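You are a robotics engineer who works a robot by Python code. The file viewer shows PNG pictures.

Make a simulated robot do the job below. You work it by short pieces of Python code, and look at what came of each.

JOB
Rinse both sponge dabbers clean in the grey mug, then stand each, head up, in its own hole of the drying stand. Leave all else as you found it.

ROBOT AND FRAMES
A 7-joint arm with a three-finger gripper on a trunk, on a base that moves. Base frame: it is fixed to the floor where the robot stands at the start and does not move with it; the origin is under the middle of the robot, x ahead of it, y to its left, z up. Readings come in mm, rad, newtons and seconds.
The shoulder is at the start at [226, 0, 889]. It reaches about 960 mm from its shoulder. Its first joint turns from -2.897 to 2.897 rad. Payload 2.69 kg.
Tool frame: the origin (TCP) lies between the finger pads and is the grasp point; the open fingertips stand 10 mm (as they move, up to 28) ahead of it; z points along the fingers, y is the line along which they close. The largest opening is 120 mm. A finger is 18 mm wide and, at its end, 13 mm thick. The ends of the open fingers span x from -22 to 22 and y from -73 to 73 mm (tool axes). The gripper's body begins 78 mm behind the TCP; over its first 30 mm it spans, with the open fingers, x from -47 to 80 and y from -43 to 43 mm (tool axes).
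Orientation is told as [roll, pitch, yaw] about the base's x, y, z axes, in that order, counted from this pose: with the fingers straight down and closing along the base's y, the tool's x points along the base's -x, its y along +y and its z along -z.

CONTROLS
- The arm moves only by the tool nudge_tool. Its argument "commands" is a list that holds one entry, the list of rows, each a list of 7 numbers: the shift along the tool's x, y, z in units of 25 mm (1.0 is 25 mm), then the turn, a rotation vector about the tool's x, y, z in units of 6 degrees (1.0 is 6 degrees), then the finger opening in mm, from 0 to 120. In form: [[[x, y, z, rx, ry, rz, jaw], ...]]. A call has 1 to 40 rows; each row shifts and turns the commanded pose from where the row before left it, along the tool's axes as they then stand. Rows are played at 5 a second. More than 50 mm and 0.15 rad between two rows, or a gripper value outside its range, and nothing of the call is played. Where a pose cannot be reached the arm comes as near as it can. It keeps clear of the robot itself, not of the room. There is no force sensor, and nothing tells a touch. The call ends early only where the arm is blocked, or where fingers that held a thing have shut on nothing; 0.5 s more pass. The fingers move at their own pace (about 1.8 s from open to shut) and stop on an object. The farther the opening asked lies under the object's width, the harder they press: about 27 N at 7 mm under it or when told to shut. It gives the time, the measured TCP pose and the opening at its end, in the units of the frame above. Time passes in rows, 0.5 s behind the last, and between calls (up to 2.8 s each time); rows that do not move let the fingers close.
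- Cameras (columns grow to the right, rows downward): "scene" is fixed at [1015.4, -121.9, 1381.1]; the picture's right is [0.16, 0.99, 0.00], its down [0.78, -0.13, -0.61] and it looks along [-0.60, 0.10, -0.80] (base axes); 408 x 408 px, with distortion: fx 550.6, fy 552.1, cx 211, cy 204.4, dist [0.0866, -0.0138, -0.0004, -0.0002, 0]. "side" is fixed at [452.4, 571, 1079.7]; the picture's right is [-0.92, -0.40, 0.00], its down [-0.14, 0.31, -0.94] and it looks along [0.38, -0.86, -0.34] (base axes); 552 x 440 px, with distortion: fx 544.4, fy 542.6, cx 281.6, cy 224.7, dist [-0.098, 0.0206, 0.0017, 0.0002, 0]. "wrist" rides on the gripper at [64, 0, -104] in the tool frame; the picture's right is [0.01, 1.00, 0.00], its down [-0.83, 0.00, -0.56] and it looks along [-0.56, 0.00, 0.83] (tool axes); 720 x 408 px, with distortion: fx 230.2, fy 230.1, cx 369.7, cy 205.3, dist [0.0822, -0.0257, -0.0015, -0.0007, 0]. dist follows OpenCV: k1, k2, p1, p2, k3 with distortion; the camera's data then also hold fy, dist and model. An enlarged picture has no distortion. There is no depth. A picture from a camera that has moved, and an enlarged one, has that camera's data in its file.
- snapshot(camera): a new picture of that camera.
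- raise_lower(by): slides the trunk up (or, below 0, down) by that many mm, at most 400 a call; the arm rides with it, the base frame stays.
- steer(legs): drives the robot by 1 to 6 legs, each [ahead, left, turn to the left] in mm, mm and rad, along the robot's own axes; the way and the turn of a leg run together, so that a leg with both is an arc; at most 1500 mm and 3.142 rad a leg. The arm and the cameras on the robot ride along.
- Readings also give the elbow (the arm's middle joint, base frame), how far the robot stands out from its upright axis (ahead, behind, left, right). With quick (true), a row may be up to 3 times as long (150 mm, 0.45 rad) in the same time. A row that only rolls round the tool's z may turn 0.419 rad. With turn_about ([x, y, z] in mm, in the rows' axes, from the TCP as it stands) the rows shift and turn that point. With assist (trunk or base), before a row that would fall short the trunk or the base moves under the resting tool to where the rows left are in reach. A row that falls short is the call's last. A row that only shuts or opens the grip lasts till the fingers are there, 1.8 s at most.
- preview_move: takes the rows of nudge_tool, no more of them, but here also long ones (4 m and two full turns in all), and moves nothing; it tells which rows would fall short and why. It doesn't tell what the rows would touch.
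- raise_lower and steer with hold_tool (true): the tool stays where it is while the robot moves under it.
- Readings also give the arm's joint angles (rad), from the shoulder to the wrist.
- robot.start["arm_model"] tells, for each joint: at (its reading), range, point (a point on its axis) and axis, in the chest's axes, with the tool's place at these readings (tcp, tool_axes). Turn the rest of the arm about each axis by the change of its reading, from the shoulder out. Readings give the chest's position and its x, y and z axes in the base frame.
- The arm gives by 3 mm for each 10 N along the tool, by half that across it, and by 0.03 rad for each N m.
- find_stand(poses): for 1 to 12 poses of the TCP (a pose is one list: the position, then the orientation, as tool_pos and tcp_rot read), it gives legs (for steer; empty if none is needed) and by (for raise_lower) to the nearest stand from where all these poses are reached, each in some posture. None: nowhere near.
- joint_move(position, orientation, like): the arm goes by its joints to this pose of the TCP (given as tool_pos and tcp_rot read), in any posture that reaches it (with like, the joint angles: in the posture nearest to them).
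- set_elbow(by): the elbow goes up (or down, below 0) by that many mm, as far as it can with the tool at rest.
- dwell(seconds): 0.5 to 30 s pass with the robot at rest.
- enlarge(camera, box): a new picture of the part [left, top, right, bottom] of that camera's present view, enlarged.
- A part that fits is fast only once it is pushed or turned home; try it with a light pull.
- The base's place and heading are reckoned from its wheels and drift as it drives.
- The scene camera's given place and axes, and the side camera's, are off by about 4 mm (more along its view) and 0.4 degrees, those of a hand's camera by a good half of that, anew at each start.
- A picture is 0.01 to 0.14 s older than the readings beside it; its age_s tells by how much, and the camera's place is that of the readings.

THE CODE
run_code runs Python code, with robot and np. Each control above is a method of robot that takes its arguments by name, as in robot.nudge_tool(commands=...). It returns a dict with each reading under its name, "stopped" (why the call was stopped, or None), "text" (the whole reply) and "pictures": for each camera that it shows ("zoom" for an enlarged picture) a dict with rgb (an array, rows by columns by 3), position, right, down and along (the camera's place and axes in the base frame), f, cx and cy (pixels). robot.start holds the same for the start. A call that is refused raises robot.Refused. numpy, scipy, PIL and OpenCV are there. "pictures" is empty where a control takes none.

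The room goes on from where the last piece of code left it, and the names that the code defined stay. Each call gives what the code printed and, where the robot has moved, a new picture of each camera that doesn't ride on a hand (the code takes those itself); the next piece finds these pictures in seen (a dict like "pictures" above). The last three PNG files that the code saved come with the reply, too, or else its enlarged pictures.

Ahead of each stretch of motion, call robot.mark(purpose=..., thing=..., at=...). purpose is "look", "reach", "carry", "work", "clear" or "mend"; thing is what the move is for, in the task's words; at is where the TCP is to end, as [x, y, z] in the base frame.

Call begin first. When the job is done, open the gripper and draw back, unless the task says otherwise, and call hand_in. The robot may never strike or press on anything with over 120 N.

Request:
begin()

```text
The code runs in /workdir/runs/start0.
t: 0.0
tool_pos: [471.1, -220.1, 888.7]
tcp_rot: [0.0, -0.002, -0.002]
finger_gap: 119.8
joint angles: [-0.438, 1.874, 1.021, 2.152, 1.0, 1.827, 1.267]
elbow: [544.0, 115.2, 1013.7]
trunk travel left (down, up): [-466.0, 147.0]
robot x, y, heading: [0.1, 0.8, 0.0]
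stands out: [618.0, 306.0, 306.0, 306.0]
chest position: [125.4, -0.7, 889.3]
chest axes: [[1.0, 0.0, 0.0], [0.0, 1.0, 0.0], [0.0, 0.0, 1.0]]
at 0 s; pictures: scene, side
```

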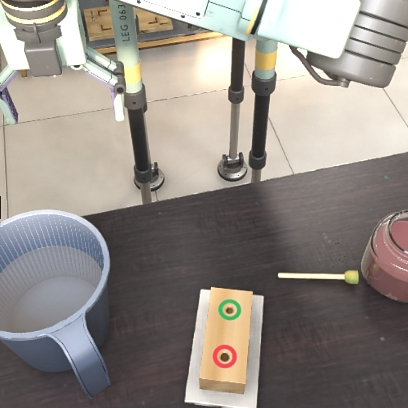

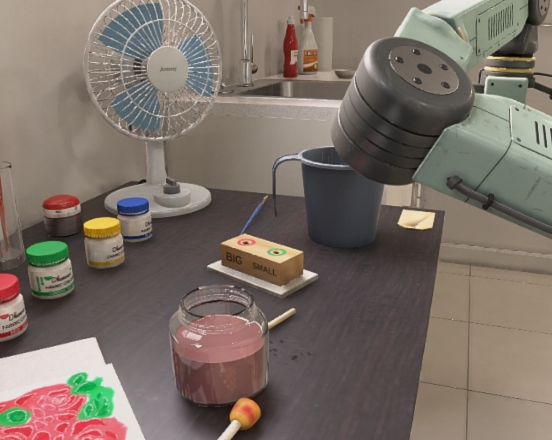

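```python
from PIL import Image
import cv2
print(robot.start.keys())
print(robot.start['arm_model'])
for k,v in robot.start['pictures'].items():
    print(k,{a:b for a,b in v.items() if a!='rgb'})
def save(p,name,s=1):
    im=Image.fromarray(p['rgb'] if isinstance(p,dict) else p)
    if s!=1: im=im.resize((int(im.width*s),int(im.height*s)),Image.LANCZOS)
    im.save(name)
r=robot.snapshot(camera='wrist')
w0=r['pictures']['wrist']
print({a:b for a,b in w0.items() if a!='rgb'})
save(w0,'w0.png',2)
save(robot.start['pictures']['scene'],'sc0.png',2.5)
save(robot.start['pictures']['side'],'si0.png',2.5)
```

```text
dict_keys(['stopped', 'text', 't', 'tool_pos', 'tcp_rot', 'finger_gap', 'joint angles', 'elbow', 'trunk travel left (down, up)', 'robot x, y, heading', 'stands out', 'chest position', 'chest axes', 'pictures', 'arm_model'])
{'at': [-0.43878, 1.87379, 1.02049, 2.15199, 1.00025, 1.82649, 1.26798], 'range': [[-2.86234, 2.86234], [-1.15192, 2.16421], [-2.56563, 2.56563], [0.03491, 2.56563], [-2.86234, 2.86234], [-2.00713, 2.00713], [-3.00197, 3.00197]], 'point': [[100.0, 0.0, 100.0], [100.0, 0.0, 0.0], [193.3, 43.8, 32.2], [418.8, 116.4, 125.0], [415.2, 5.8, 172.7], [344.3, -220.1, 234.7], [344.3, -220.2, 164.7]], 'axis': [[0.0, 0.0, -1.0], [0.4249, -0.9053, 0.0], [0.864, 0.4055, 0.2984], [0.4524, -0.3653, -0.8135], [-0.2898, -0.923, 0.2533], [0.9542, -0.2993, 0.0012], [0.001, -0.0007, -1.0]], 'slides': [False, False, False, False, False, False, False], 'tcp': [344.5, -220.3, -0.7], 'tool_axes': [[-1.0, 0.0011, -0.001], [0.0011, 1.0, -0.0007], [0.001, -0.0007, -1.0]]}
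scene {'position': array([1015.4, -121.9, 1381.1]), 'right': array([0.1598, 0.9871, 0.    ]), 'down': array([ 0.7849, -0.1271, -0.6064]), 'along': array([-0.5986,  0.0969, -0.7951]), 'f': 550.6, 'cx': 211.0, 'cy': 204.4, 'fy': 552.1, 'dist': array([ 0.0866, -0.0138, -0.0004, -0.0002,  0.    ]), 'model': 'radial', 'age_s': 0.044}
wrist {'position': array([ 405.1, -219.5,  990.5]), 'right': array([-4.7e-03,  1.0e+00, -9.0e-04]), 'down': array([0.8312, 0.0044, 0.556 ]), 'along': array([ 0.556 ,  0.002 , -0.8312]), 'f': 230.2, 'cx': 369.7, 'cy': 205.3, 'fy': 230.1, 'dist': array([ 0.0822, -0.0257, -0.0015, -0.0007,  0.    ]), 'model': 'radial', 'age_s': 0.041}
side {'position': array([ 452.4,  571. , 1079.7]), 'right': array([-0.916 , -0.4011,  0.    ]), 'down': array([-0.1361,  0.3108, -0.9407]), 'along': array([ 0.3773, -0.8617, -0.3392]), 'f': 544.4, 'cx': 281.6, 'cy': 224.7, 'fy': 542.6, 'dist': array([-0.098 ,  0.0206,  0.0017,  0.0002,  0.    ]), 'model': 'radial', 'age_s': 0.031}
{'position': array([ 405.1, -219.5,  990.5]), 'right': array([-4.7e-03,  1.0e+00, -9.0e-04]), 'down': array([0.8312, 0.0044, 0.556 ]), 'along': array([ 0.556 ,  0.002 , -0.8312]), 'f': 230.2, 'cx': 369.7, 'cy': 205.3, 'fy': 230.1, 'dist': array([ 0.0822, -0.0257, -0.0015, -0.0007,  0.    ]), 'model': 'radial', 'age_s': 0.041}
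at 0 s; pictures: w0.png, sc0.png, si0.png
```

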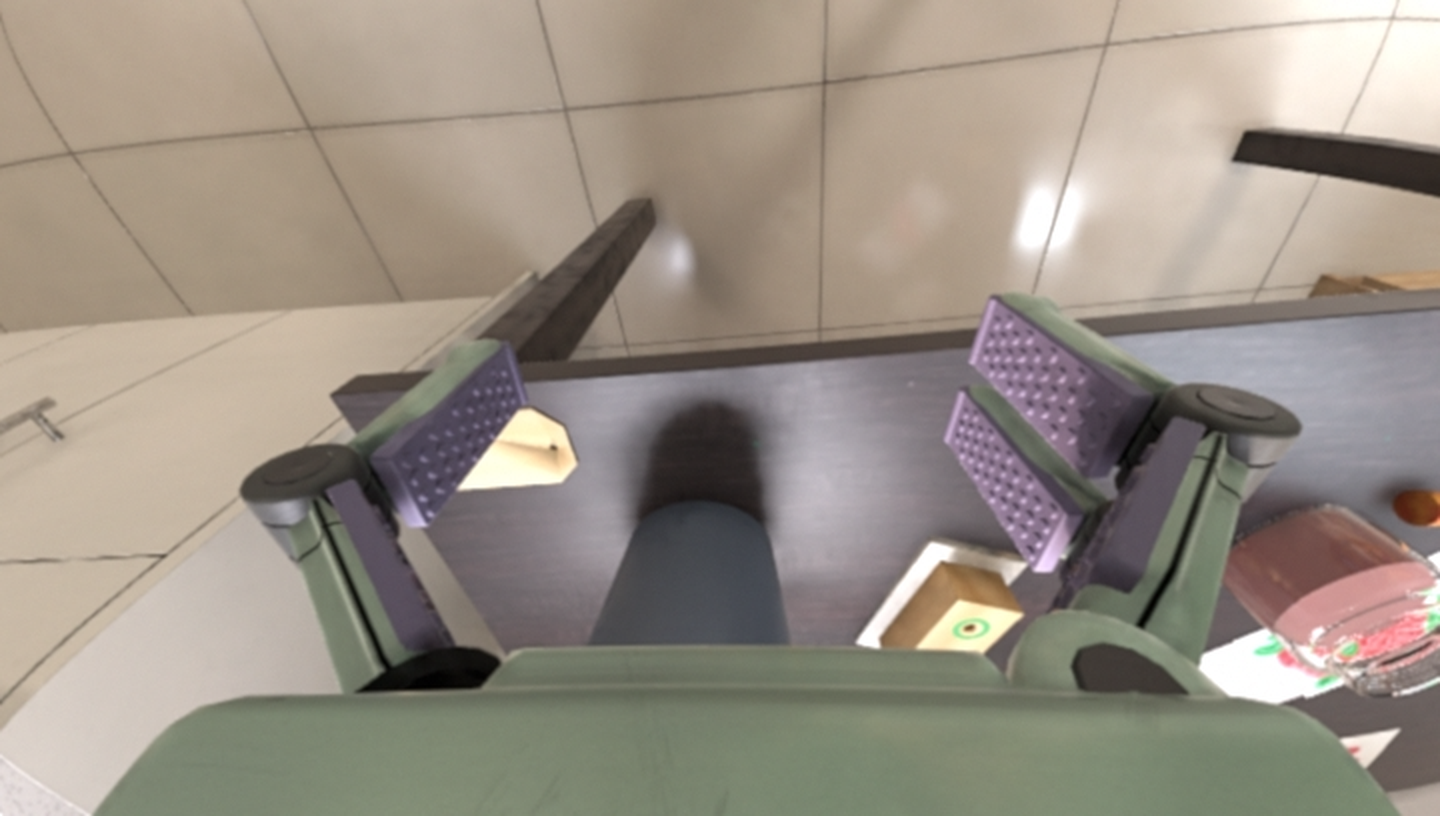

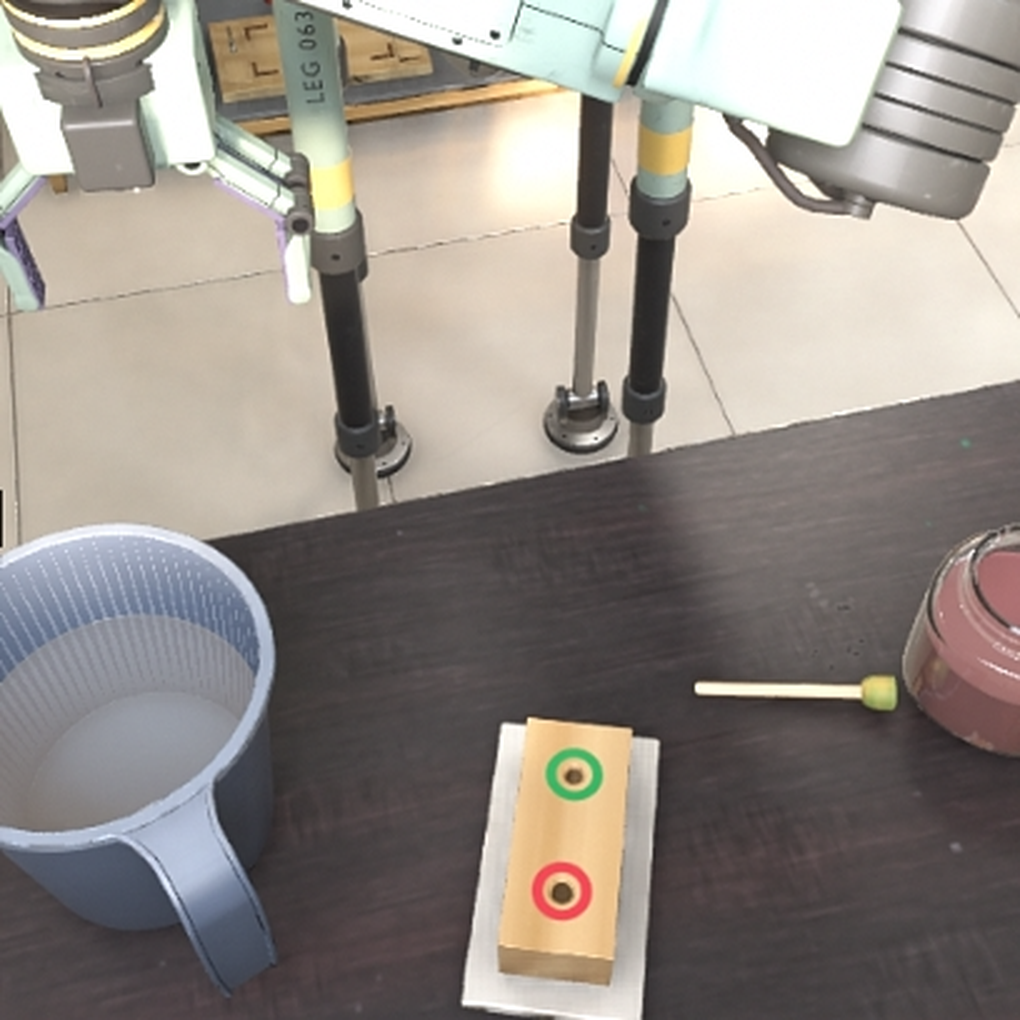

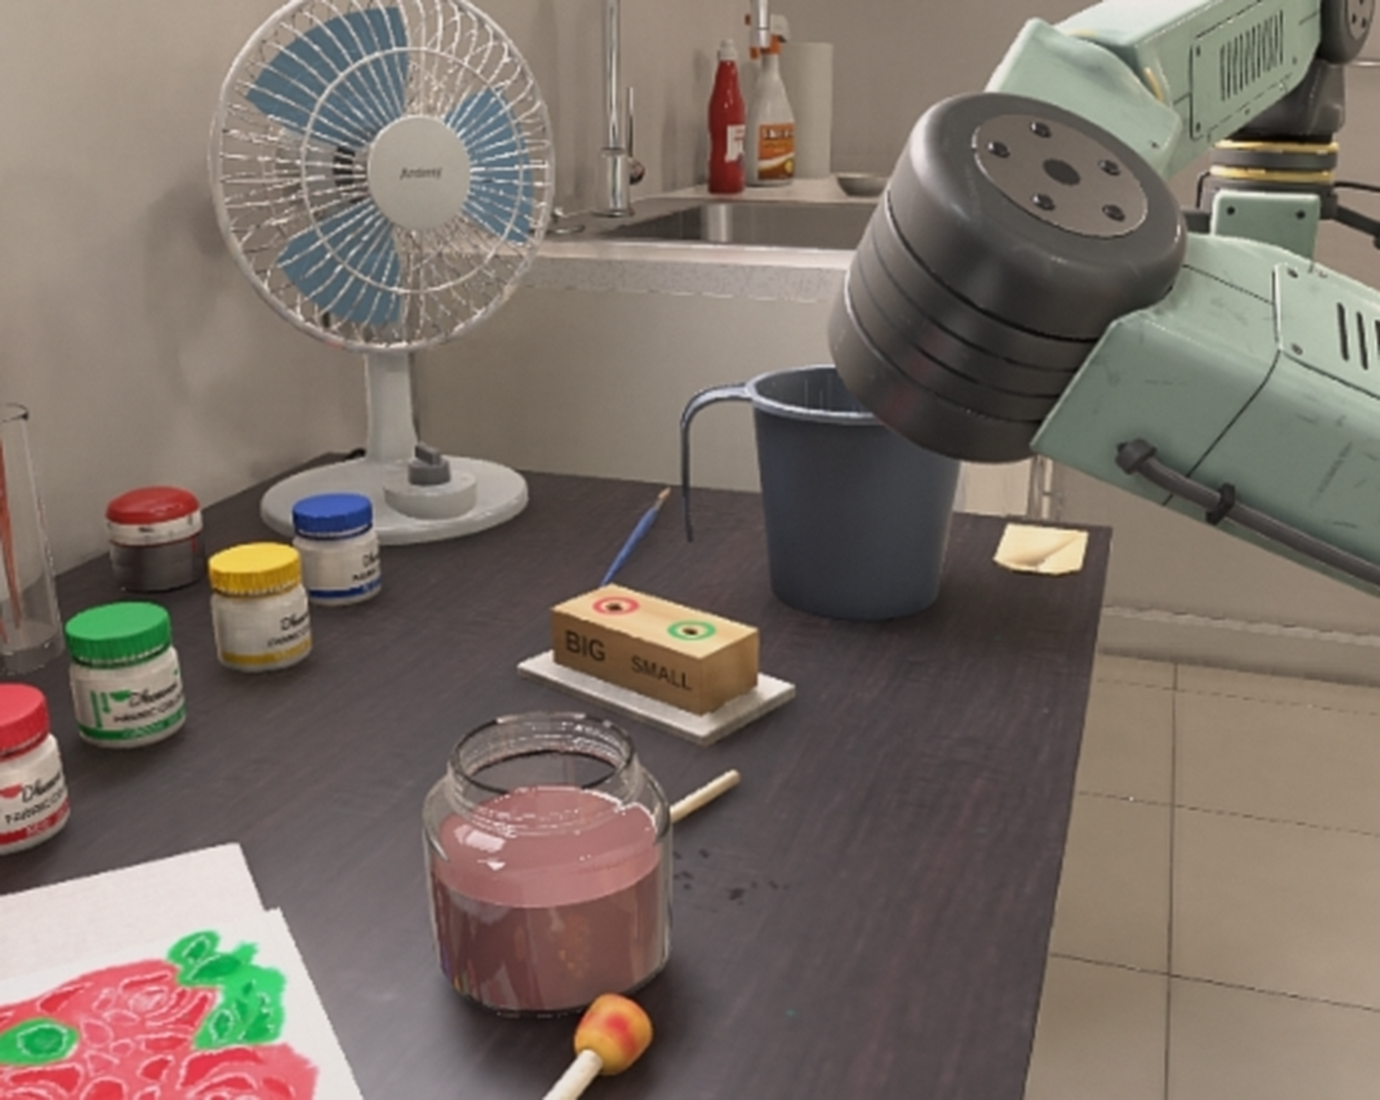

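```python
Z={}
def zoom(cam,box,name=None):
    r=robot.enlarge(camera=cam,box=box)
    p=r['pictures']['zoom']
    if name: 
        Z[name]=p; save(p,name+'.png')
    return p
p=zoom('scene',[165,278,295,408],'sc_stand'); print({a:b for a,b in p.items() if a!='rgb'},p['rgb'].shape)
p=zoom('side',[200,215,330,305],'si_stand'); print({a:b for a,b in p.items() if a!='rgb'},p['rgb'].shape)
p=zoom('scene',[268,225,378,335],'sc_small'); print({a:b for a,b in p.items() if a!='rgb'},p['rgb'].shape)
```

```text
{'position': array([1015.4, -121.9, 1381.1]), 'right': array([0.1598, 0.9871, 0.    ]), 'down': array([ 0.7849, -0.1271, -0.6064]), 'along': array([-0.5986,  0.0969, -0.7951]), 'f': 1733.2, 'cx': 144.5, 'cy': -227.5, 'age_s': 0.044} (408, 408, 3)
{'position': array([ 452.4,  571. , 1079.7]), 'right': array([-0.916 , -0.4011,  0.    ]), 'down': array([-0.1361,  0.3108, -0.9407]), 'along': array([ 0.3773, -0.8617, -0.3392]), 'f': 2304.0, 'cx': 346.7, 'cy': 70.9, 'age_s': 0.031} (443, 552, 3)
{'position': array([1015.4, -121.9, 1381.1]), 'right': array([0.1598, 0.9871, 0.    ]), 'down': array([ 0.7849, -0.1271, -0.6064]), 'along': array([-0.5986,  0.0969, -0.7951]), 'f': 2059.2, 'cx': -212.0, 'cy': -76.5, 'age_s': 0.044} (408, 408, 3)
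at 0 s; pictures: sc_stand.png, si_stand.png, sc_small.png
```

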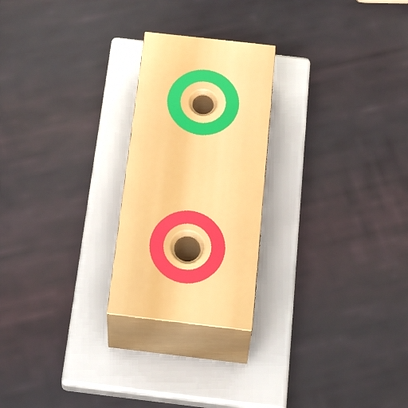

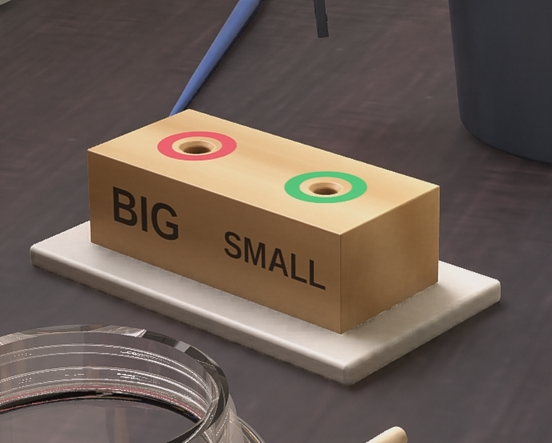

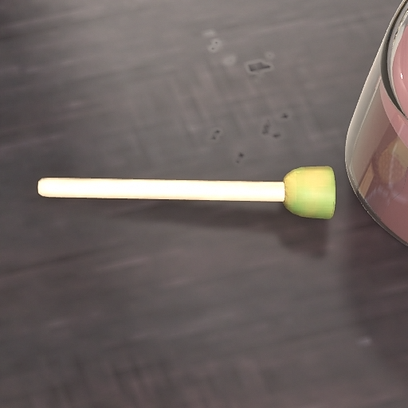

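```python
def ray(p,u,v):
    if 'dist' in p and p.get('dist') is not None:
        K=np.array([[p['f'],0,p['cx']],[0,p.get('fy',p['f']),p['cy']],[0,0,1]])
        x,y=cv2.undistortPointsIter(np.array([[[u,v]]],float),K,np.array(p['dist'],float),None,None,(3,100,1e-9))[0,0]
    else:
        x=(u-p['cx'])/p['f']; y=(v-p['cy'])/p['f']
    d=np.array(p['right'])*x+np.array(p['down'])*y+np.array(p['along'])
    return np.array(p['position'],float),d/np.linalg.norm(d)
def tri(*obs):
    A=np.zeros((3,3));b=np.zeros(3);rs=[]
    for p,u,v in obs:
        o,d=ray(p,u,v);M=np.eye(3)-np.outer(d,d);A+=M;b+=M@o;rs.append((o,M))
    X=np.linalg.solve(A,b)
    return X,[round(float(np.linalg.norm(M@(X-o))),2) for o,M in rs]
def onz(p,u,v,z):
    o,d=ray(p,u,v);return o+d*(z-o[2])/d[2]
def proj(p,X):
    X=np.atleast_2d(np.array(X,float))-np.array(p['position'])
    c=np.stack([X@p['right'],X@p['down'],X@p['along']],1)
    K=np.array([[p['f'],0,p['cx']],[0,p.get('fy',p['f']),p['cy']],[0,0,1]])
    dist=np.array(p['dist'],float) if p.get('dist') is not None else np.zeros(5)
    return cv2.projectPoints(c,np.zeros(3),np.zeros(3),K,dist)[0].reshape(-1,2)
np.set_printoptions(precision=2,suppress=True)
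a,b=Z['sc_stand'],Z['si_stand']
for n,(u1,v1),(u2,v2) in [('green',(203,102.5),(325.5,187)),('red',(187.5,246.5),(197,146)),
   ('c1',(145,32),(440,185)),('c2',(275.5,45),(341,234)),('c3',(251,331),(88,150)),('c4',(107,315),(190,110)),
   ('p1',(112,38),(500,281)),('p2',(310,58),(346,367))]:
    print(n,tri((a,u1,v1),(b,u2,v2)))
print('small end',tri((Z['sc_small'],39,187.5),(b,403,434)))
p=zoom('side',[190,350,302,440],'si_big')
p=zoom('scene',[0,200,200,400],'sc_mug')
p=zoom('side',[260,130,410,250],'si_mug')
```

```text
green (array([731.15, -52.76, 794.41]), [1.76, 1.76])
red (array([785.08, -68.04, 794.34]), [1.88, 1.88])
c1 (array([698.38, -69.4 , 794.26]), [1.64, 1.64])
c2 (array([711.83, -21.23, 794.17]), [1.75, 1.75])
c3 (array([817.73, -51.75, 793.5 ]), [1.81, 1.81])
c4 (array([804.24, -99.65, 793.28]), [1.72, 1.72])
p1 (array([680.43, -79.74, 759.42]), [2.03, 2.03])
p2 (array([701.9 ,  -2.79, 759.54]), [1.92, 1.92])
small end (array([673.55,  22.63, 755.45]), [1.16, 1.16])
at 0 s; pictures: si_big.png, sc_mug.png, si_mug.png
```

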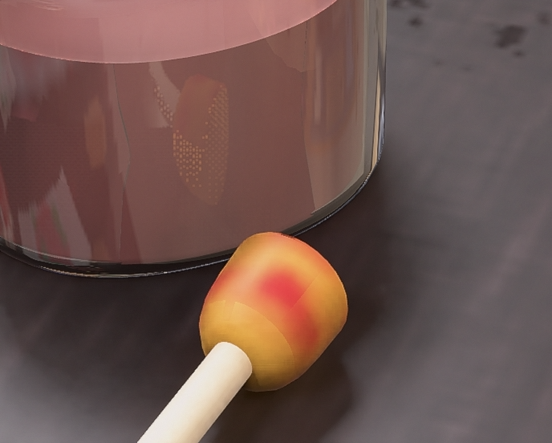

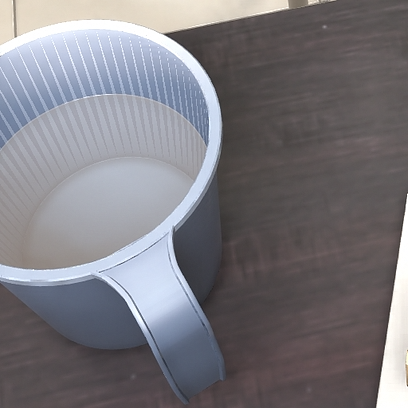

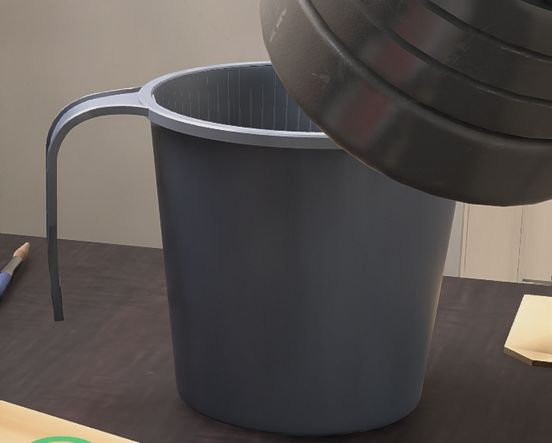

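```python
from scipy.optimize import least_squares
def fitcirc(obs,x0,fixz=None,fixxy=None):
    def un(x):
        x=np.array(x,float)
        if fixz is not None:x[2]=fixz
        if fixxy is not None:x[:2]=fixxy
        return x
    def res(x):
        x=un(x)
        t=np.linspace(0,2*np.pi,1440)
        C=np.stack([x[0]+x[3]*np.cos(t),x[1]+x[3]*np.sin(t),x[2]+0*t],1)
        out=[]
        for p,pts in obs:
            uv=proj(p,C)
            for q in pts:
                d=np.linalg.norm(uv-q,axis=1);i=min(max(d.argmin(),1),1438)
                tt=uv[i+1]-uv[i-1];n=np.array([-tt[1],tt[0]])/np.linalg.norm(tt)
                out.append((q-uv[i])@n)
        return np.array(out)
    s=least_squares(res,x0,diff_step=1e-4)
    return un(s.x),np.round(s.fun,1)
a,b=Z['sc_mug'],Z['si_mug']
rim=fitcirc([(a,[(0,45),(90,21),(165,36),(210,80),(223,125),(212,180),(60,283),(0,277)]),(b,[(200,67),(260,61),(200,131),(260,138),(330,138)])],[700,-230,890,68]);print('rim outer',rim)
rin=fitcirc([(a,[(0,57),(90,29),(165,48),(200,90),(209,130),(195,185),(150,232),(60,268),(0,264)]),(b,[(200,71),(260,65),(153,94),(200,121),(260,129),(320,132)])],[700,-230,890,62]);print('rim inner',rin)
wat=fitcirc([(a,[(0,147),(40,114),(110,94),(160,103),(195,128)])],[700,-230,840,58],fixxy=rim[0][:2]);print('water',wat)
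bot=fitcirc([(a,[(25,235),(50,190),(90,164),(130,156),(170,163),(192,178)])],[700,-230,760,50],fixxy=rim[0][:2]);print('bottom in',bot)
bo=fitcirc([(a,[(110,349),(80,343),(140,345),(215,285)]),(b,[(200,418),(250,433),(310,436),(380,428),(410,415)])],[700,-230,755,50]);print('bottom out',bo)
si=robot.start['pictures']['side'];sc=robot.start['pictures']['scene']
for z in (752,):
    print('edge',onz(sc,90,214,z),onz(sc,407,152,z),onz(si,444,211,z),onz(si,410,439,z),onz(si,135,182,z))
    print('jar',fitcirc([(si,[(180,392),(200,404),(230,406),(255,399),(267,385)])],[670,160,z,45],fixz=z))
print('jar top',fitcirc([(si,[(180,306),(216,286),(254,302),(218,320)]),(sc,[(387,232),(394,214),(407,210),(395,250)])],[670,160,840,35]))
print('small',onz(Z['sc_small'],38,187.5,755.5),onz(Z['sc_small'],285,192,759),onz(Z['sc_small'],334,192.5,760))
print('big',onz(Z['si_big'],275,310,766),onz(Z['si_big'],228,362,765),onz(Z['si_big'],167,443,762))
print('paint',[onz(si,u/2.5,v/2.5,752) for u,v in [(15,830),(130,725),(263,655),(338,590),(157,575),(395,505),(20,655),(240,845),(362,1099)]])
p=zoom('wrist',[600,215,720,350],'w_big')
```

```text
rim outer (array([ 698.5 , -252.51,  888.99,   75.73]), array([ 1.8, -0.6, -0.7, -1.7, -0.5,  0.7, -0.2, -2.6,  3.4,  2.8,  5.2,
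        2.7, -1.4]))
rim inner (array([ 699.42, -252.33,  890.21,   69.15]), array([ 1. ,  1.1,  0.3, -2.2, -1.4,  0.3, -2.4, -2.7, -1.6,  0.6, -0.9,
        5.9,  3. ,  0.6, -0.3]))
water (array([ 698.5 , -252.51,  837.97,   62.2 ]), array([ 1.3,  0.1, -0.9, -0.9,  0.3]))
bottom in (array([ 698.5 , -252.51,  782.43,   53.7 ]), array([-0.4,  0.8, -0. , -0.6,  0.1,  0.2]))
bottom out (array([ 701.11, -250.34,  750.15,   52.21]), array([-0.9,  1.6, -2.9, -0.6,  4.3,  0.9, -2.4, -1.7,  1.1]))
edge [ 531.27 -216.63  752.  ] [490.48 266.99 752.  ] [ 561.75 -458.99  752.  ] [499.14 190.55 752.  ] [1241.55 -392.5   752.  ]
jar (array([688.87, 176.12, 752.  ,  46.05]), array([ 0.3, -0.5, -0.4,  1. , -0.5]))
jar top (array([690.3 , 177.19, 838.21,  35.55]), array([-0. , -1.1, -1.5, -0.2, -0.4,  1.4,  1. ,  1.1]))
small [672.39  21.77 755.5 ] [689.69 104.81 759.  ] [693.1  121.07 760.  ]
big [635.32 231.41 766.  ] [637.22 245.87 765.  ] [639.   264.73 762.  ]
paint [array([963.57, 206.47, 752.  ]), array([996.6 , 101.09, 752.  ]), array([993.64,  -3.39, 752.  ]), array([1021.  , -110.84,  752.  ]), array([1158.23,  -82.84,  752.  ]), array([1100.22, -285.86,  752.  ]), array([1131.92,   58.78,  752.  ]), array([857.53, 171.04, 752.  ]), array([706.38, 282.36, 752.  ])]
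at 0 s; pictures: w_big.png
```

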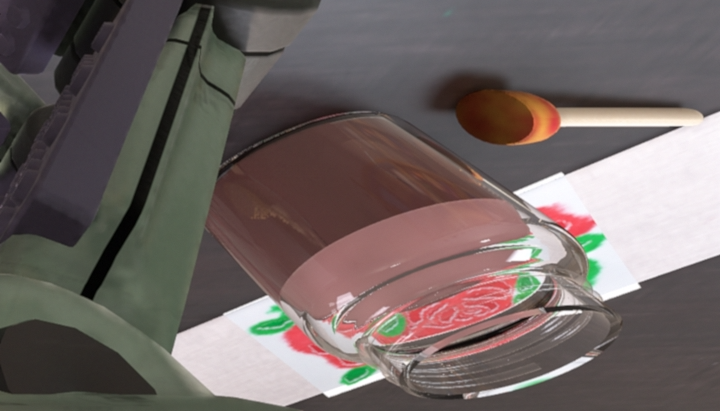

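```python
from scipy.spatial.transform import Rotation as Rot, Slerp
wb=Z['w_big']
print('big neck',tri((wb,558,117),(Z['si_big'],228,362)))
print('big end',onz(wb,703,117,755),'face',onz(wb,494,116,765))
R0=np.diag([-1.,1,-1])
def rpy2R(r): return Rot.from_euler('xyz',r).as_matrix()@R0
def R2rpy(R): return Rot.from_matrix(R@R0.T).as_euler('xyz')
def Rzx(z,x):
    z=np.array(z,float);z/=np.linalg.norm(z);x=np.array(x,float);x-=z*(x@z);x/=np.linalg.norm(x)
    return np.stack([x,np.cross(z,x),z],1)
AM=robot.start['arm_model']
def fk(q,chest):
    R=np.eye(3);t=np.zeros(3);pts=[]
    for i in range(7):
        p=np.array(AM['point'][i]);ax=np.array(AM['axis'][i]);ax=ax/np.linalg.norm(ax)
        pts.append(R@p+t+chest)
        Ri=Rot.from_rotvec(ax*(q[i]-AM['at'][i])).as_matrix()
        t=R@(p-Ri@p)+t;R=R@Ri
    return R@np.array(AM['tcp'])+t+chest,R@np.array(AM['tool_axes']).T,np.array(pts)
last=robot.start
cur=(np.array(last['tool_pos']),rpy2R(last['tcp_rot']))
def rows_from(poses,start):
    p0,Rp=start;rows=[]
    for p,R,j in poses:
        d=Rp.T@(np.array(p)-p0)/25;rv=Rot.from_matrix(Rp.T@R).as_rotvec()/np.radians(6)
        rows.append([float(v) for v in (*d,*rv,j)]);p0,Rp=np.array(p),R
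    return rows
def prev(poses,start=None):
    r=robot.preview_move(commands=[rows_from(poses,start or cur)]);return r
Rs=Rzx([0,0,-1],[.2,.98,0])
r=prev([([640,20,900],Rs,40),([678,48,781],Rs,40)])
print(r)
print(fk(last['joint angles'],np.array(last['chest position'])))
p=zoom('scene',[0,0,140,140],'sc_hand')
p=zoom('wrist',[440,130,660,330],'w_fr')
p=zoom('wrist',[110,150,330,350],'w_fl')
```

```text
big neck (array([634.02, 247.75, 764.86]), [2.85, 2.85])
big end [639.54 330.16 755.  ] face [629.49 216.31 765.  ]
{'stopped': None, 'text': 'would fall short: row 1, 2 (row 1: joint 6, 7 at its end (1 is at the shoulder); short by 94.0 mm and 0.559 rad; another posture of the arm reaches the last pose; with assist the robot looks for a place from which the rows are in reach)', 'would fall short': 'row 1, 2 (row 1: joint 6, 7 at its end (1 is at the shoulder); short by 94.0 mm and 0.559 rad; another posture of the arm reaches the last pose; with assist the robot looks for a place from which the rows are in reach)', 'pictures': {}}
(array([ 469.74, -221.02,  888.48]), array([[-1.,  0.,  0.],
       [ 0.,  1.,  0.],
       [-0.,  0., -1.]]), array([[ 225.4 ,   -0.7 ,  989.3 ],
       [ 225.4 ,   -0.7 ,  889.3 ],
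       [ 318.73,   43.02,  921.52],
       [ 544.28,  115.43, 1014.36],
       [ 540.61,    4.81, 1062.  ],
       [ 469.56, -221.08, 1123.88],
       [ 469.56, -221.1 , 1053.88]]))
at 0 s; pictures: scene, side, sc_hand.png, w_fr.png, w_fl.png
```

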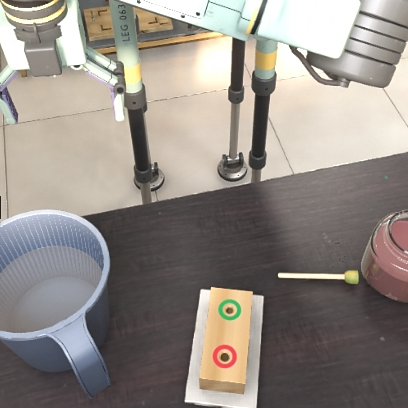

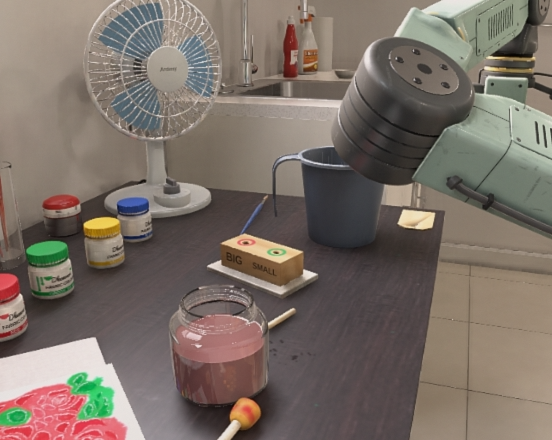

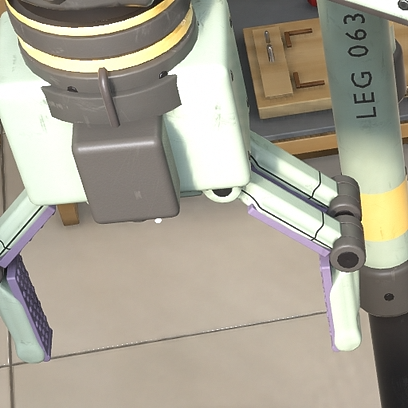

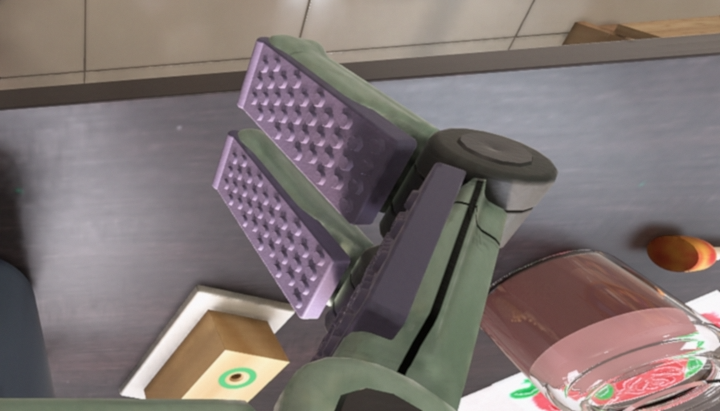

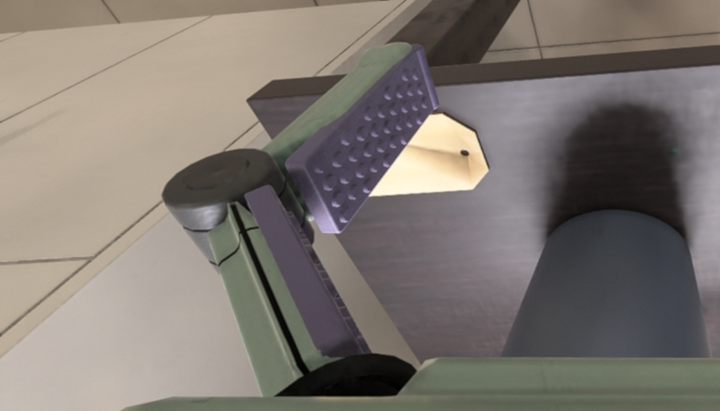

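```python
RNG=np.array(AM['range'])
def ik(p,R,q0,chest,w=3.0):
    q0=np.clip(q0,RNG[:,0]+1e-4,RNG[:,1]-1e-4)
    def res(q):
        pp,RR,_=fk(q,chest)
        return np.r_[pp-p,300*Rot.from_matrix(RR@R.T).as_rotvec(),w*(q-q0)]
    s=least_squares(res,q0,bounds=(RNG[:,0],RNG[:,1]))
    return s.x,np.linalg.norm(s.fun[:6])
def Ryt(yaw,tilt):
    # yaw: about z from start pose; tilt>0 lifts tool +x
    return Rot.from_euler('z',yaw,degrees=True).as_matrix()@R0@Rot.from_euler('y',tilt,degrees=True).as_matrix()
print(Ryt(180,85))
def simulate(keys,q=None,chest=None,start=None):
    q=np.array(last['joint angles']) if q is None else q
    chest=np.array(last['chest position']) if chest is None else chest
    p0,Ra=start or cur
    for name,p,R in keys:
        p=np.array(p,float);sl=Slerp([0,1],Rot.from_matrix([Ra,R]));em=0;mg=9
        for t in np.linspace(0,1,13)[1:]:
            q,e=ik(p0+(p-p0)*t,sl(t).as_matrix(),q,chest);em=max(em,e);mg=min(mg,np.minimum(q-RNG[:,0],RNG[:,1]-q).min())
        pts=fk(q,chest)[2]
        print(name,'err %.1f margin %.2f'%(em,mg),q,'elbow',pts[3].round(),'wrist',pts[5].round())
        p0,Ra=p,R
    return q
keys=[('pre s',[679,53,850],Ryt(78,0)),('grasp s',[679,53,779],Ryt(78,0)),('up',[670,0,900],Ryt(78,0)),
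('over mug',[698,-250,975],Ryt(78,42)),('in mug',[698,-250,880],Ryt(78,42)),('over mug',[698,-250,975],Ryt(78,42)),
('pre lay',[620,-40,900],Ryt(60,0)),('lay',[620,-40,780],Ryt(60,0)),('up',[620,-40,880],Ryt(60,0)),
('pre b',[637,286,880],Ryt(87,0)),('grasp b',[637,286,779],Ryt(87,0)),('up',[637,286,920],Ryt(87,0)),
('over mug',[698,-250,975],Ryt(30,-42)),('in mug',[698,-250,875],Ryt(30,-42)),('over mug',[698,-250,975],Ryt(30,-42)),
('mid',[700,-150,975],Ryt(110,0)),
('pre ins',[762,-68,900],Ryt(180,85)),('ins',[762,-68,825],Ryt(180,85)),('back',[660,-68,850],Ryt(180,85)),
('pre s',[620,-40,850],Ryt(240,0)),('s',[620,-40,780],Ryt(240,0)),('pre ins',[700,-52,870],Ryt(180,86)),('ins',[708,-52,825],Ryt(180,86))]
for dz in (0,100):
    print(dz);simulate(keys,chest=np.array(last['chest position'])+[0,0,dz])
```

```text
[[ 0.09 -0.    1.  ]
 [-0.   -1.   -0.  ]
 [ 1.    0.   -0.09]]
0
pre s err 0.0 margin 0.13 [-1.05  1.77  1.21  1.82  1.28  1.86  0.93] elbow [428. 287. 972.] wrist [ 679.   53. 1085.]
grasp s err 0.0 margin 0.15 [-1.08  1.67  1.32  1.91  1.39  1.77  0.92] elbow [425. 298. 935.] wrist [ 679.   53. 1014.]
up err 0.0 margin 0.11 [-0.95  1.86  1.15  1.78  1.18  1.9   0.82] elbow [ 451.  257. 1006.] wrist [ 670.    0. 1135.]
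over mug err 0.0 margin 0.12 [-0.53  1.73  1.04  1.49  0.97  1.52  0.62] elbow [545. 152. 963.] wrist [ 731.  -96. 1150.]
in mug err 0.0 margin 0.45 [-0.6   1.58  1.15  1.65  1.07  1.41  0.65] elbow [541. 174. 907.] wrist [ 731.  -96. 1055.]
over mug err 0.0 margin 0.44 [-0.53  1.73  1.04  1.49  0.96  1.52  0.62] elbow [545. 152. 963.] wrist [ 731.  -96. 1150.]
pre lay err 0.0 margin 0.08 [-0.91  1.83  1.07  1.93  1.13  1.92  0.93] elbow [460. 253. 996.] wrist [ 620.  -40. 1135.]
lay err 0.0 margin 0.10 [-0.96  1.66  1.27  2.11  1.33  1.78  0.9 ] elbow [458. 273. 933.] wrist [ 620.  -40. 1015.]
up err 0.0 margin 0.11 [-0.92  1.8   1.1   1.97  1.16  1.9   0.92] elbow [460. 257. 986.] wrist [ 620.  -40. 1115.]
pre b err 0.0 margin 0.00 [-1.4   1.72  1.12  1.61  1.39  2.01  1.34] elbow [317. 343. 957.] wrist [ 637.  286. 1115.]
grasp b err 0.0 margin 0.01 [-1.45  1.57  1.25  1.74  1.51  1.89  1.32] elbow [300. 353. 900.] wrist [ 637.  286. 1014.]
up err 0.0 margin 0.00 [-1.4   1.83  1.13  1.53  1.31  2.01  1.37] elbow [316. 333. 995.] wrist [ 637.  286. 1155.]
over mug err 0.0 margin 0.00 [-0.21  2.16  1.39  1.66  1.65  1.97  1.26] elbow [ 521.   27. 1096.] wrist [ 562. -329. 1150.]
in mug err 0.0 margin 0.01 [-0.21  2.05  1.51  1.82  1.73  1.89  1.09] elbow [ 545.   33. 1056.] wrist [ 562. -329. 1050.]
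over mug err 0.0 margin 0.00 [-0.21  2.16  1.39  1.66  1.65  1.97  1.26] elbow [ 521.   27. 1096.] wrist [ 562. -329. 1150.]
mid err 0.0 margin 0.00 [-0.52  2.07  1.25  1.42  1.09  1.92  0.16] elbow [ 511.  125. 1071.] wrist [ 700. -150. 1210.]
pre ins err 0.6 margin 0.00 [-1.01  2.07  1.64  2.45  2.86  1.34 -1.98] elbow [ 424.  250. 1058.] wrist [527. -68. 921.]
ins err 27.5 margin 0.00 [-0.81  2.16  1.91  2.43  2.86  1.43 -2.2 ] elbow [ 460.  197. 1081.] wrist [529. -88. 870.]
back err 57.8 margin 0.00 [-0.77  2.16  1.88  2.57  2.86  1.64 -2.23] elbow [ 468.  187. 1082.] wrist [ 476. -104.  866.]
pre s err 51.7 margin 0.00 [-1.    1.92  1.24  2.02  1.11  1.7  -2.15] elbow [ 433.  263. 1024.] wrist [ 620.  -40. 1085.]
s err 0.0 margin 0.25 [-1.01  1.84  1.37  2.11  1.23  1.6  -2.18] elbow [439. 272. 993.] wrist [ 620.  -40. 1015.]
pre ins err 28.6 margin 0.00 [-0.99  2.16  1.73  2.57  2.86  1.45 -2.13] elbow [ 419.  233. 1086.] wrist [489. -69. 899.]
ins err 35.6 margin 0.00 [-0.86  2.16  1.87  2.57  2.86  1.54 -2.21] elbow [ 449.  209. 1082.] wrist [484. -82. 869.]
100
pre s err 0.0 margin 0.25 [-1.09  1.67  1.39  1.93  1.41  1.71  0.92] elbow [ 421.  301. 1031.] wrist [ 679.   53. 1085.]
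grasp s err 0.0 margin 0.31 [-1.1   1.58  1.51  1.97  1.54  1.62  0.91] elbow [420. 304. 995.] wrist [ 679.   53. 1014.]
up err 0.0 margin 0.25 [-0.99  1.74  1.3   1.93  1.31  1.75  0.79] elbow [ 448.  275. 1061.] wrist [ 670.    0. 1135.]
over mug err 0.0 margin 0.27 [-0.59  1.56  1.15  1.66  1.08  1.41  0.65] elbow [ 542.  174. 1001.] wrist [ 731.  -96. 1150.]
in mug err 0.0 margin 0.60 [-0.64  1.42  1.27  1.74  1.2   1.32  0.71] elbow [532. 186. 947.] wrist [ 731.  -96. 1055.]
over mug err 0.0 margin 0.59 [-0.59  1.56  1.15  1.66  1.08  1.41  0.65] elbow [ 542.  174. 1001.] wrist [ 731.  -96. 1150.]
pre lay err 0.0 margin 0.24 [-0.96  1.72  1.25  2.09  1.28  1.77  0.91] elbow [ 455.  271. 1053.] wrist [ 620.  -40. 1135.]
lay err 0.0 margin 0.25 [-0.99  1.57  1.5   2.17  1.53  1.63  0.91] elbow [453. 280. 992.] wrist [ 620.  -40. 1015.]
up err 0.0 margin 0.26 [-0.97  1.69  1.29  2.11  1.32  1.75  0.91] elbow [ 455.  274. 1043.] wrist [ 620.  -40. 1115.]
pre b err 0.0 margin 0.18 [-1.47  1.63  1.3   1.74  1.46  1.83  1.33] elbow [ 295.  353. 1020.] wrist [ 637.  286. 1115.]
grasp b err 0.0 margin 0.19 [-1.5   1.5   1.45  1.8   1.61  1.71  1.33] elbow [285. 355. 967.] wrist [ 637.  286. 1014.]
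up err 0.0 margin 0.13 [-1.46  1.68  1.24  1.7   1.41  1.88  1.34] elbow [ 300.  349. 1041.] wrist [ 637.  286. 1155.]
over mug err 0.0 margin 0.09 [-0.22  2.08  1.53  1.82  1.71  1.86  1.09] elbow [ 540.   32. 1165.] wrist [ 562. -329. 1150.]
in mug err 0.0 margin 0.10 [-0.18  1.95  1.69  1.91  1.83  1.78  0.95] elbow [ 562.   26. 1120.] wrist [ 562. -329. 1050.]
over mug err 0.0 margin 0.09 [-0.22  2.08  1.53  1.82  1.71  1.86  1.09] elbow [ 540.   32. 1165.] wrist [ 562. -329. 1150.]
mid err 0.0 margin 0.09 [-0.57  1.89  1.29  1.63  1.22  1.81  0.07] elbow [ 529.  153. 1112.] wrist [ 700. -150. 1210.]
pre ins err 35.6 margin 0.00 [-0.72  2.16  2.    2.42  2.86  1.47 -2.26] elbow [ 477.  178. 1178.] wrist [530. -97. 949.]
ins err 45.6 margin 0.00 [-0.21  2.16  2.57  2.31  2.86  1.66 -2.7 ] elbow [ 537.   47. 1166.] wrist [ 527. -117.  844.]
back err 42.3 margin 0.00 [-0.18  2.16  2.57  2.57  2.86  1.93 -2.77] elbow [ 539.   36. 1166.] wrist [ 434. -108.  851.]
pre s err 35.7 margin 0.00 [-1.02  1.92  1.49  2.14  1.23  1.45 -2.16] elbow [ 432.  267. 1117.] wrist [ 620.  -40. 1085.]
s err 0.0 margin 0.25 [-0.99  1.85  1.64  2.17  1.38  1.36 -2.2 ] elbow [ 446.  269. 1086.] wrist [ 620.  -40. 1015.]
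pre ins err 49.5 margin 0.00 [-0.57  2.16  2.17  2.57  2.86  1.75 -2.43] elbow [ 502.  141. 1174.] wrist [ 465. -104.  911.]
ins err 50.5 margin 0.00 [-0.22  2.16  2.57  2.48  2.86  1.82 -2.74] elbow [ 537.   50. 1166.] wrist [ 470. -105.  846.]
at 0 s; pictures: none, as the robot has not moved
```

```python
def best(p,R,chest,q0):
    mid=RNG.mean(1);half=(RNG[:,1]-RNG[:,0])/2
    def res(q):
        pp,RR,pts=fk(q,chest)
        m=half-np.abs(q-mid)
        return np.r_[pp-p,300*Rot.from_matrix(RR@R.T).as_rotvec(),3*np.exp(-m/0.12)]
    s=least_squares(res,np.clip(q0,RNG[:,0]+1e-3,RNG[:,1]-1e-3),bounds=(RNG[:,0],RNG[:,1]))
    q=s.x
    return q,np.linalg.norm(s.fun[:6]),(half-np.abs(q-mid)).min(),fk(q,chest)[2]
HG=np.array([731.15,-52.76,794.4]);HR=np.array([785.08,-68.04,794.3])
ch0=np.array(last['chest position'])
for dx,dz in ((0,0),(0,-60),(-80,0),(-80,-60)):
  for hd in (0,8,15):
    for n,H in (('R',HR),('G',HG)):
        R=Ryt(180+hd,85.5);p=H+[0,0,27]-R[:,2]*22
        q,e,m,pts=best(p,R,ch0+[dx,0,dz],[-1,1.9,1.6,2.3,2.6,1.3,-2])
        print(dx,dz,hd,n,'e %.1f m %.2f'%(e,m),q,pts[3].round(),pts[5].round())
for hd in (0,8,15):
    for n,H in (('R',HR),('G',HG)):
        R=Ryt(180+hd,85.5);p=H+[0,0,27]-R[:,2]*22
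        print(hd,n,prev([([679,53,850],Ryt(78,0),20),([680,-50,900],Ryt(140,20),20),(p+[0,0,60],R,20),(p,R,20)])['text'])
```

```text
0 0 0 R e 30.0 m 0.00 [-0.8   2.16  1.92  2.43  2.86  1.44 -2.21] [ 462.  194. 1081.] [530. -90. 868.]
0 0 0 G e 34.0 m 0.00 [-0.86  2.16  1.87  2.57  2.86  1.53 -2.21] [ 449.  209. 1082.] [485. -81. 868.]
0 0 8 R e 3.4 m 0.00 [-0.67  2.16  2.03  2.4   2.86  1.6  -2.3 ] [ 486.  166. 1078.] [ 531. -107.  844.]
0 0 8 G e 6.4 m 0.00 [-0.74  2.16  1.98  2.56  2.86  1.71 -2.31] [ 473.  183. 1079.] [478. -94. 846.]
0 0 15 R e 0.1 m 0.07 [-0.62  2.07  1.98  2.35  2.79  1.75 -2.23] [ 507.  160. 1049.] [ 537. -135.  842.]
0 0 15 G e 0.2 m 0.05 [-0.67  2.08  1.96  2.52  2.8   1.86 -2.27] [ 496.  174. 1053.] [ 483. -119.  842.]
0 -60 0 R e 7.7 m 0.00 [-0.96  2.16  1.73  2.44  2.86  1.34 -2.1 ] [ 427.  226. 1026.] [528. -73. 849.]
0 -60 0 G e 17.6 m 0.00 [-1.05  2.16  1.68  2.57  2.86  1.4  -2.11] [ 406.  242. 1027.] [490. -61. 849.]
0 -60 8 R e 0.2 m 0.04 [-0.85  2.06  1.73  2.41  2.82  1.57 -2.03] [463. 217. 994.] [ 531. -104.  842.]
0 -60 8 G e 5.0 m 0.00 [-0.93  2.05  1.67  2.57  2.81  1.66 -2.03] [445. 235. 993.] [482. -91. 842.]
0 -60 15 R e 0.1 m 0.11 [-0.75  2.02  1.73  2.36  2.75  1.74 -2.01] [488. 196. 981.] [ 537. -134.  842.]
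0 -60 15 G e 0.2 m 0.04 [-0.82  2.02  1.67  2.53  2.73  1.84 -2.03] [473. 214. 983.] [ 483. -119.  842.]
-80 0 0 R e 31.1 m 0.00 [-0.7   2.16  2.01  2.18  2.86  1.25 -2.2 ] [ 400.  173. 1078.] [531. -91. 868.]
-80 0 0 G e 35.1 m 0.00 [-0.83  2.16  1.92  2.36  2.86  1.34 -2.18] [ 376.  201. 1081.] [477. -77. 873.]
-80 0 8 R e 4.0 m 0.00 [-0.59  2.16  2.11  2.16  2.86  1.4  -2.29] [ 418.  147. 1075.] [ 532. -107.  844.]
-80 0 8 G e 9.4 m 0.00 [-0.7   2.16  2.03  2.33  2.86  1.51 -2.28] [ 401.  173. 1078.] [478. -96. 849.]
-80 0 15 R e 0.1 m 0.06 [-0.56  2.07  2.05  2.11  2.8   1.55 -2.21] [ 436.  144. 1049.] [ 537. -135.  842.]
-80 0 15 G e 0.2 m 0.05 [-0.65  2.09  2.01  2.29  2.82  1.65 -2.23] [ 420.  167. 1054.] [ 483. -119.  842.]
-80 -60 0 R e 11.2 m 0.00 [-0.84  2.16  1.84  2.19  2.86  1.18 -2.1 ] [ 373.  204. 1023.] [529. -75. 852.]
-80 -60 0 G e 12.7 m 0.00 [-0.98  2.16  1.75  2.37  2.86  1.25 -2.09] [ 343.  230. 1025.] [475. -60. 854.]
-80 -60 8 R e 0.2 m 0.03 [-0.77  2.07  1.82  2.17  2.83  1.38 -2.03] [399. 196. 995.] [ 531. -104.  842.]
-80 -60 8 G e 0.3 m 0.02 [-0.88  2.08  1.76  2.35  2.84  1.47 -2.04] [376. 222. 998.] [477. -89. 842.]
-80 -60 15 R e 0.1 m 0.09 [-0.68  2.03  1.82  2.12  2.77  1.54 -2.  ] [420. 178. 982.] [ 537. -134.  842.]
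-80 -60 15 G e 0.1 m 0.09 [-0.78  2.03  1.75  2.3   2.77  1.64 -2.01] [401. 203. 985.] [ 483. -119.  842.]
0 R would fall short: row 3, 4 (row 3: joint 2, 5 at its end (1 is at the shoulder); short by 4.0 mm and 0.035 rad; another posture of the arm reaches the last pose; with assist the robot looks for a place from which the rows are in reach)
0 G would fall short: row 3, 4 (row 3: joint 4 at its end (1 is at the shoulder); short by 8.0 mm and 0.349 rad; the last pose is in reach with the trunk moved by 100.0 mm; with assist the robot looks for a place from which the rows are in reach)
8 R every row is in reach
8 G would fall short: row 3, 4 (row 3: joint 4 at its end (1 is at the shoulder); short by 7.0 mm and 0.349 rad; the last pose is in reach with the trunk moved by 50.0 mm; with assist the robot looks for a place from which the rows are in reach)
15 R every row is in reach
15 G every row is in reach
at 0 s; pictures: scene, side
```

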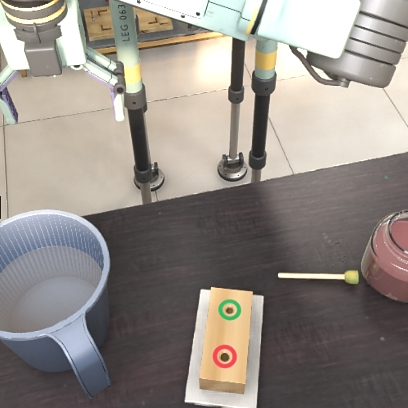

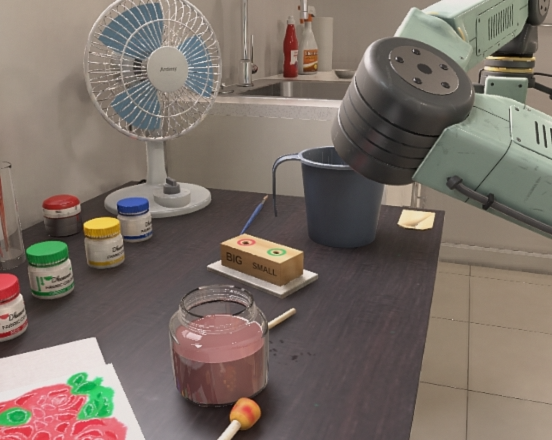

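```python
from scipy.ndimage import gaussian_filter1d
cur=(np.array([470.5,-220.2,888.6]),R0.copy());jaw=120
def path(keys,start=None,j0=None,vmax=36,wmax=0.125,blend=0.06,ease=True):
    """keys: list of (p,R,jaw); gives smooth list of poses"""
    p0,Ra=start or cur;j0=jaw if j0 is None else j0
    P=[np.array(p0,float)]+[np.array(k[0],float) for k in keys];Rs=Rot.from_matrix([Ra]+[k[1] for k in keys]);J=[j0]+[k[2] for k in keys]
    T=[0]
    for i in range(1,len(P)):
        T.append(T[-1]+max(np.linalg.norm(P[i]-P[i-1])/vmax,(Rs[i]*Rs[i-1].inv()).magnitude()/wmax,1e-3))
    T=np.array(T);N=600;tt=np.linspace(0,T[-1],N)
    PP=np.stack([np.interp(tt,T,[p[i] for p in P]) for i in range(3)],1);Q=Slerp(T,Rs)(tt).as_quat()
    for i in range(1,N):
        if Q[i]@Q[i-1]<0:Q[i]*=-1
    X=np.c_[PP,Q,np.interp(tt,T,J)]
    if len(keys)>1 and blend>0:
        Xp=np.r_[2*X[0]-X[:0:-1],X,2*X[-1]-X[-2::-1]]
        X=gaussian_filter1d(Xp,blend*N,axis=0)[N-1:2*N-1]
    n=int(np.ceil(T[-1]))+(2 if ease else 0)
    w=np.ones(n)
    if ease:
        for i,f in enumerate((.34,.67)):
            if i<n/2:w[i]=f;w[-1-i]=f
    s=np.cumsum(w)/w.sum()*(N-1)
    Y=np.stack([np.interp(s,np.arange(N),X[:,i]) for i in range(8)],1)
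    return [(y[:3],Rot.from_quat(y[3:7]).as_matrix(),float(np.clip(y[7],0,120))) for y in Y]
LOG=[]
def go(poses,**kw):
    global cur,jaw,last
    for i in range(0,len(poses),40):
        ps=poses[i:i+40]
        r=robot.nudge_tool(commands=[rows_from(ps,cur)],**kw)
        last=r;cur=(np.array(ps[-1][0]),ps[-1][1]);jaw=ps[-1][2]
        dp=np.array(r['tool_pos'])-cur[0];dr=Rot.from_matrix(rpy2R(r['tcp_rot'])@cur[1].T).as_rotvec()
        LOG.append((cur,dp,dr))
        print('t',r['t'],'stopped',r['stopped'],'pos',r['tool_pos'],'dp',dp,'dr(deg)',np.degrees(dr),'gap',r['finger_gap'],'\n q',r['joint angles'],'elbow',r['elbow'],'chest',r['chest position'])
        if r['stopped'] or np.linalg.norm(dp)>6:
            print(r['text']);return r
    return r
WP={}
def wsnap(name,s=2):
    p=robot.snapshot(camera='wrist')['pictures']['wrist'];p['cur']=cur;p['meas']=(np.array(last['tool_pos']),rpy2R(last['tcp_rot']));WP[name]=p;save(p,name+'.png',s);return p
ps=path([([677,52,850],Ryt(78.2,0),22)])
print(len(ps),prev(ps)['text'])
robot.mark(purpose='reach',thing='small sponge dabber',at=[678,53,779])
r=go(ps);print(r['pictures'].keys())
p=wsnap('w1');print({a:b for a,b in p.items() if a!='rgb'})
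```

```text
13 every row is in reach
t 3.1 stopped None pos [677.8, 54.9, 848.5] dp [ 0.8  2.9 -1.5] dr(deg) [ 0.05  0.22 -0.16] gap 21.4 
 q [-1.077, 1.824, 1.251, 1.827, 1.236, 1.806, 0.949] elbow [417.7, 289.5, 990.9] chest [125.4, -0.7, 889.7]
dict_keys([])
{'position': array([665.7,  -8.1, 951.8]), 'right': array([-0.98,  0.21,  0.  ]), 'down': array([0.17, 0.81, 0.56]), 'along': array([ 0.11,  0.55, -0.83]), 'f': 230.2, 'cx': 369.7, 'cy': 205.3, 'fy': 230.1, 'dist': array([ 0.08, -0.03, -0.  , -0.  ,  0.  ]), 'model': 'radial', 'age_s': 0.048, 'cur': (array([677.,  52., 850.]), array([[-0.2 , -0.98,  0.  ],
       [-0.98,  0.2 ,  0.  ],
       [-0.  ,  0.  , -1.  ]])), 'meas': (array([677.8,  54.9, 848.5]), array([[-0.21, -0.98, -0.  ],
       [-0.98,  0.21,  0.  ],
       [-0.  ,  0.  , -1.  ]]))}
at 3 s; pictures: scene, side, w1.png
```

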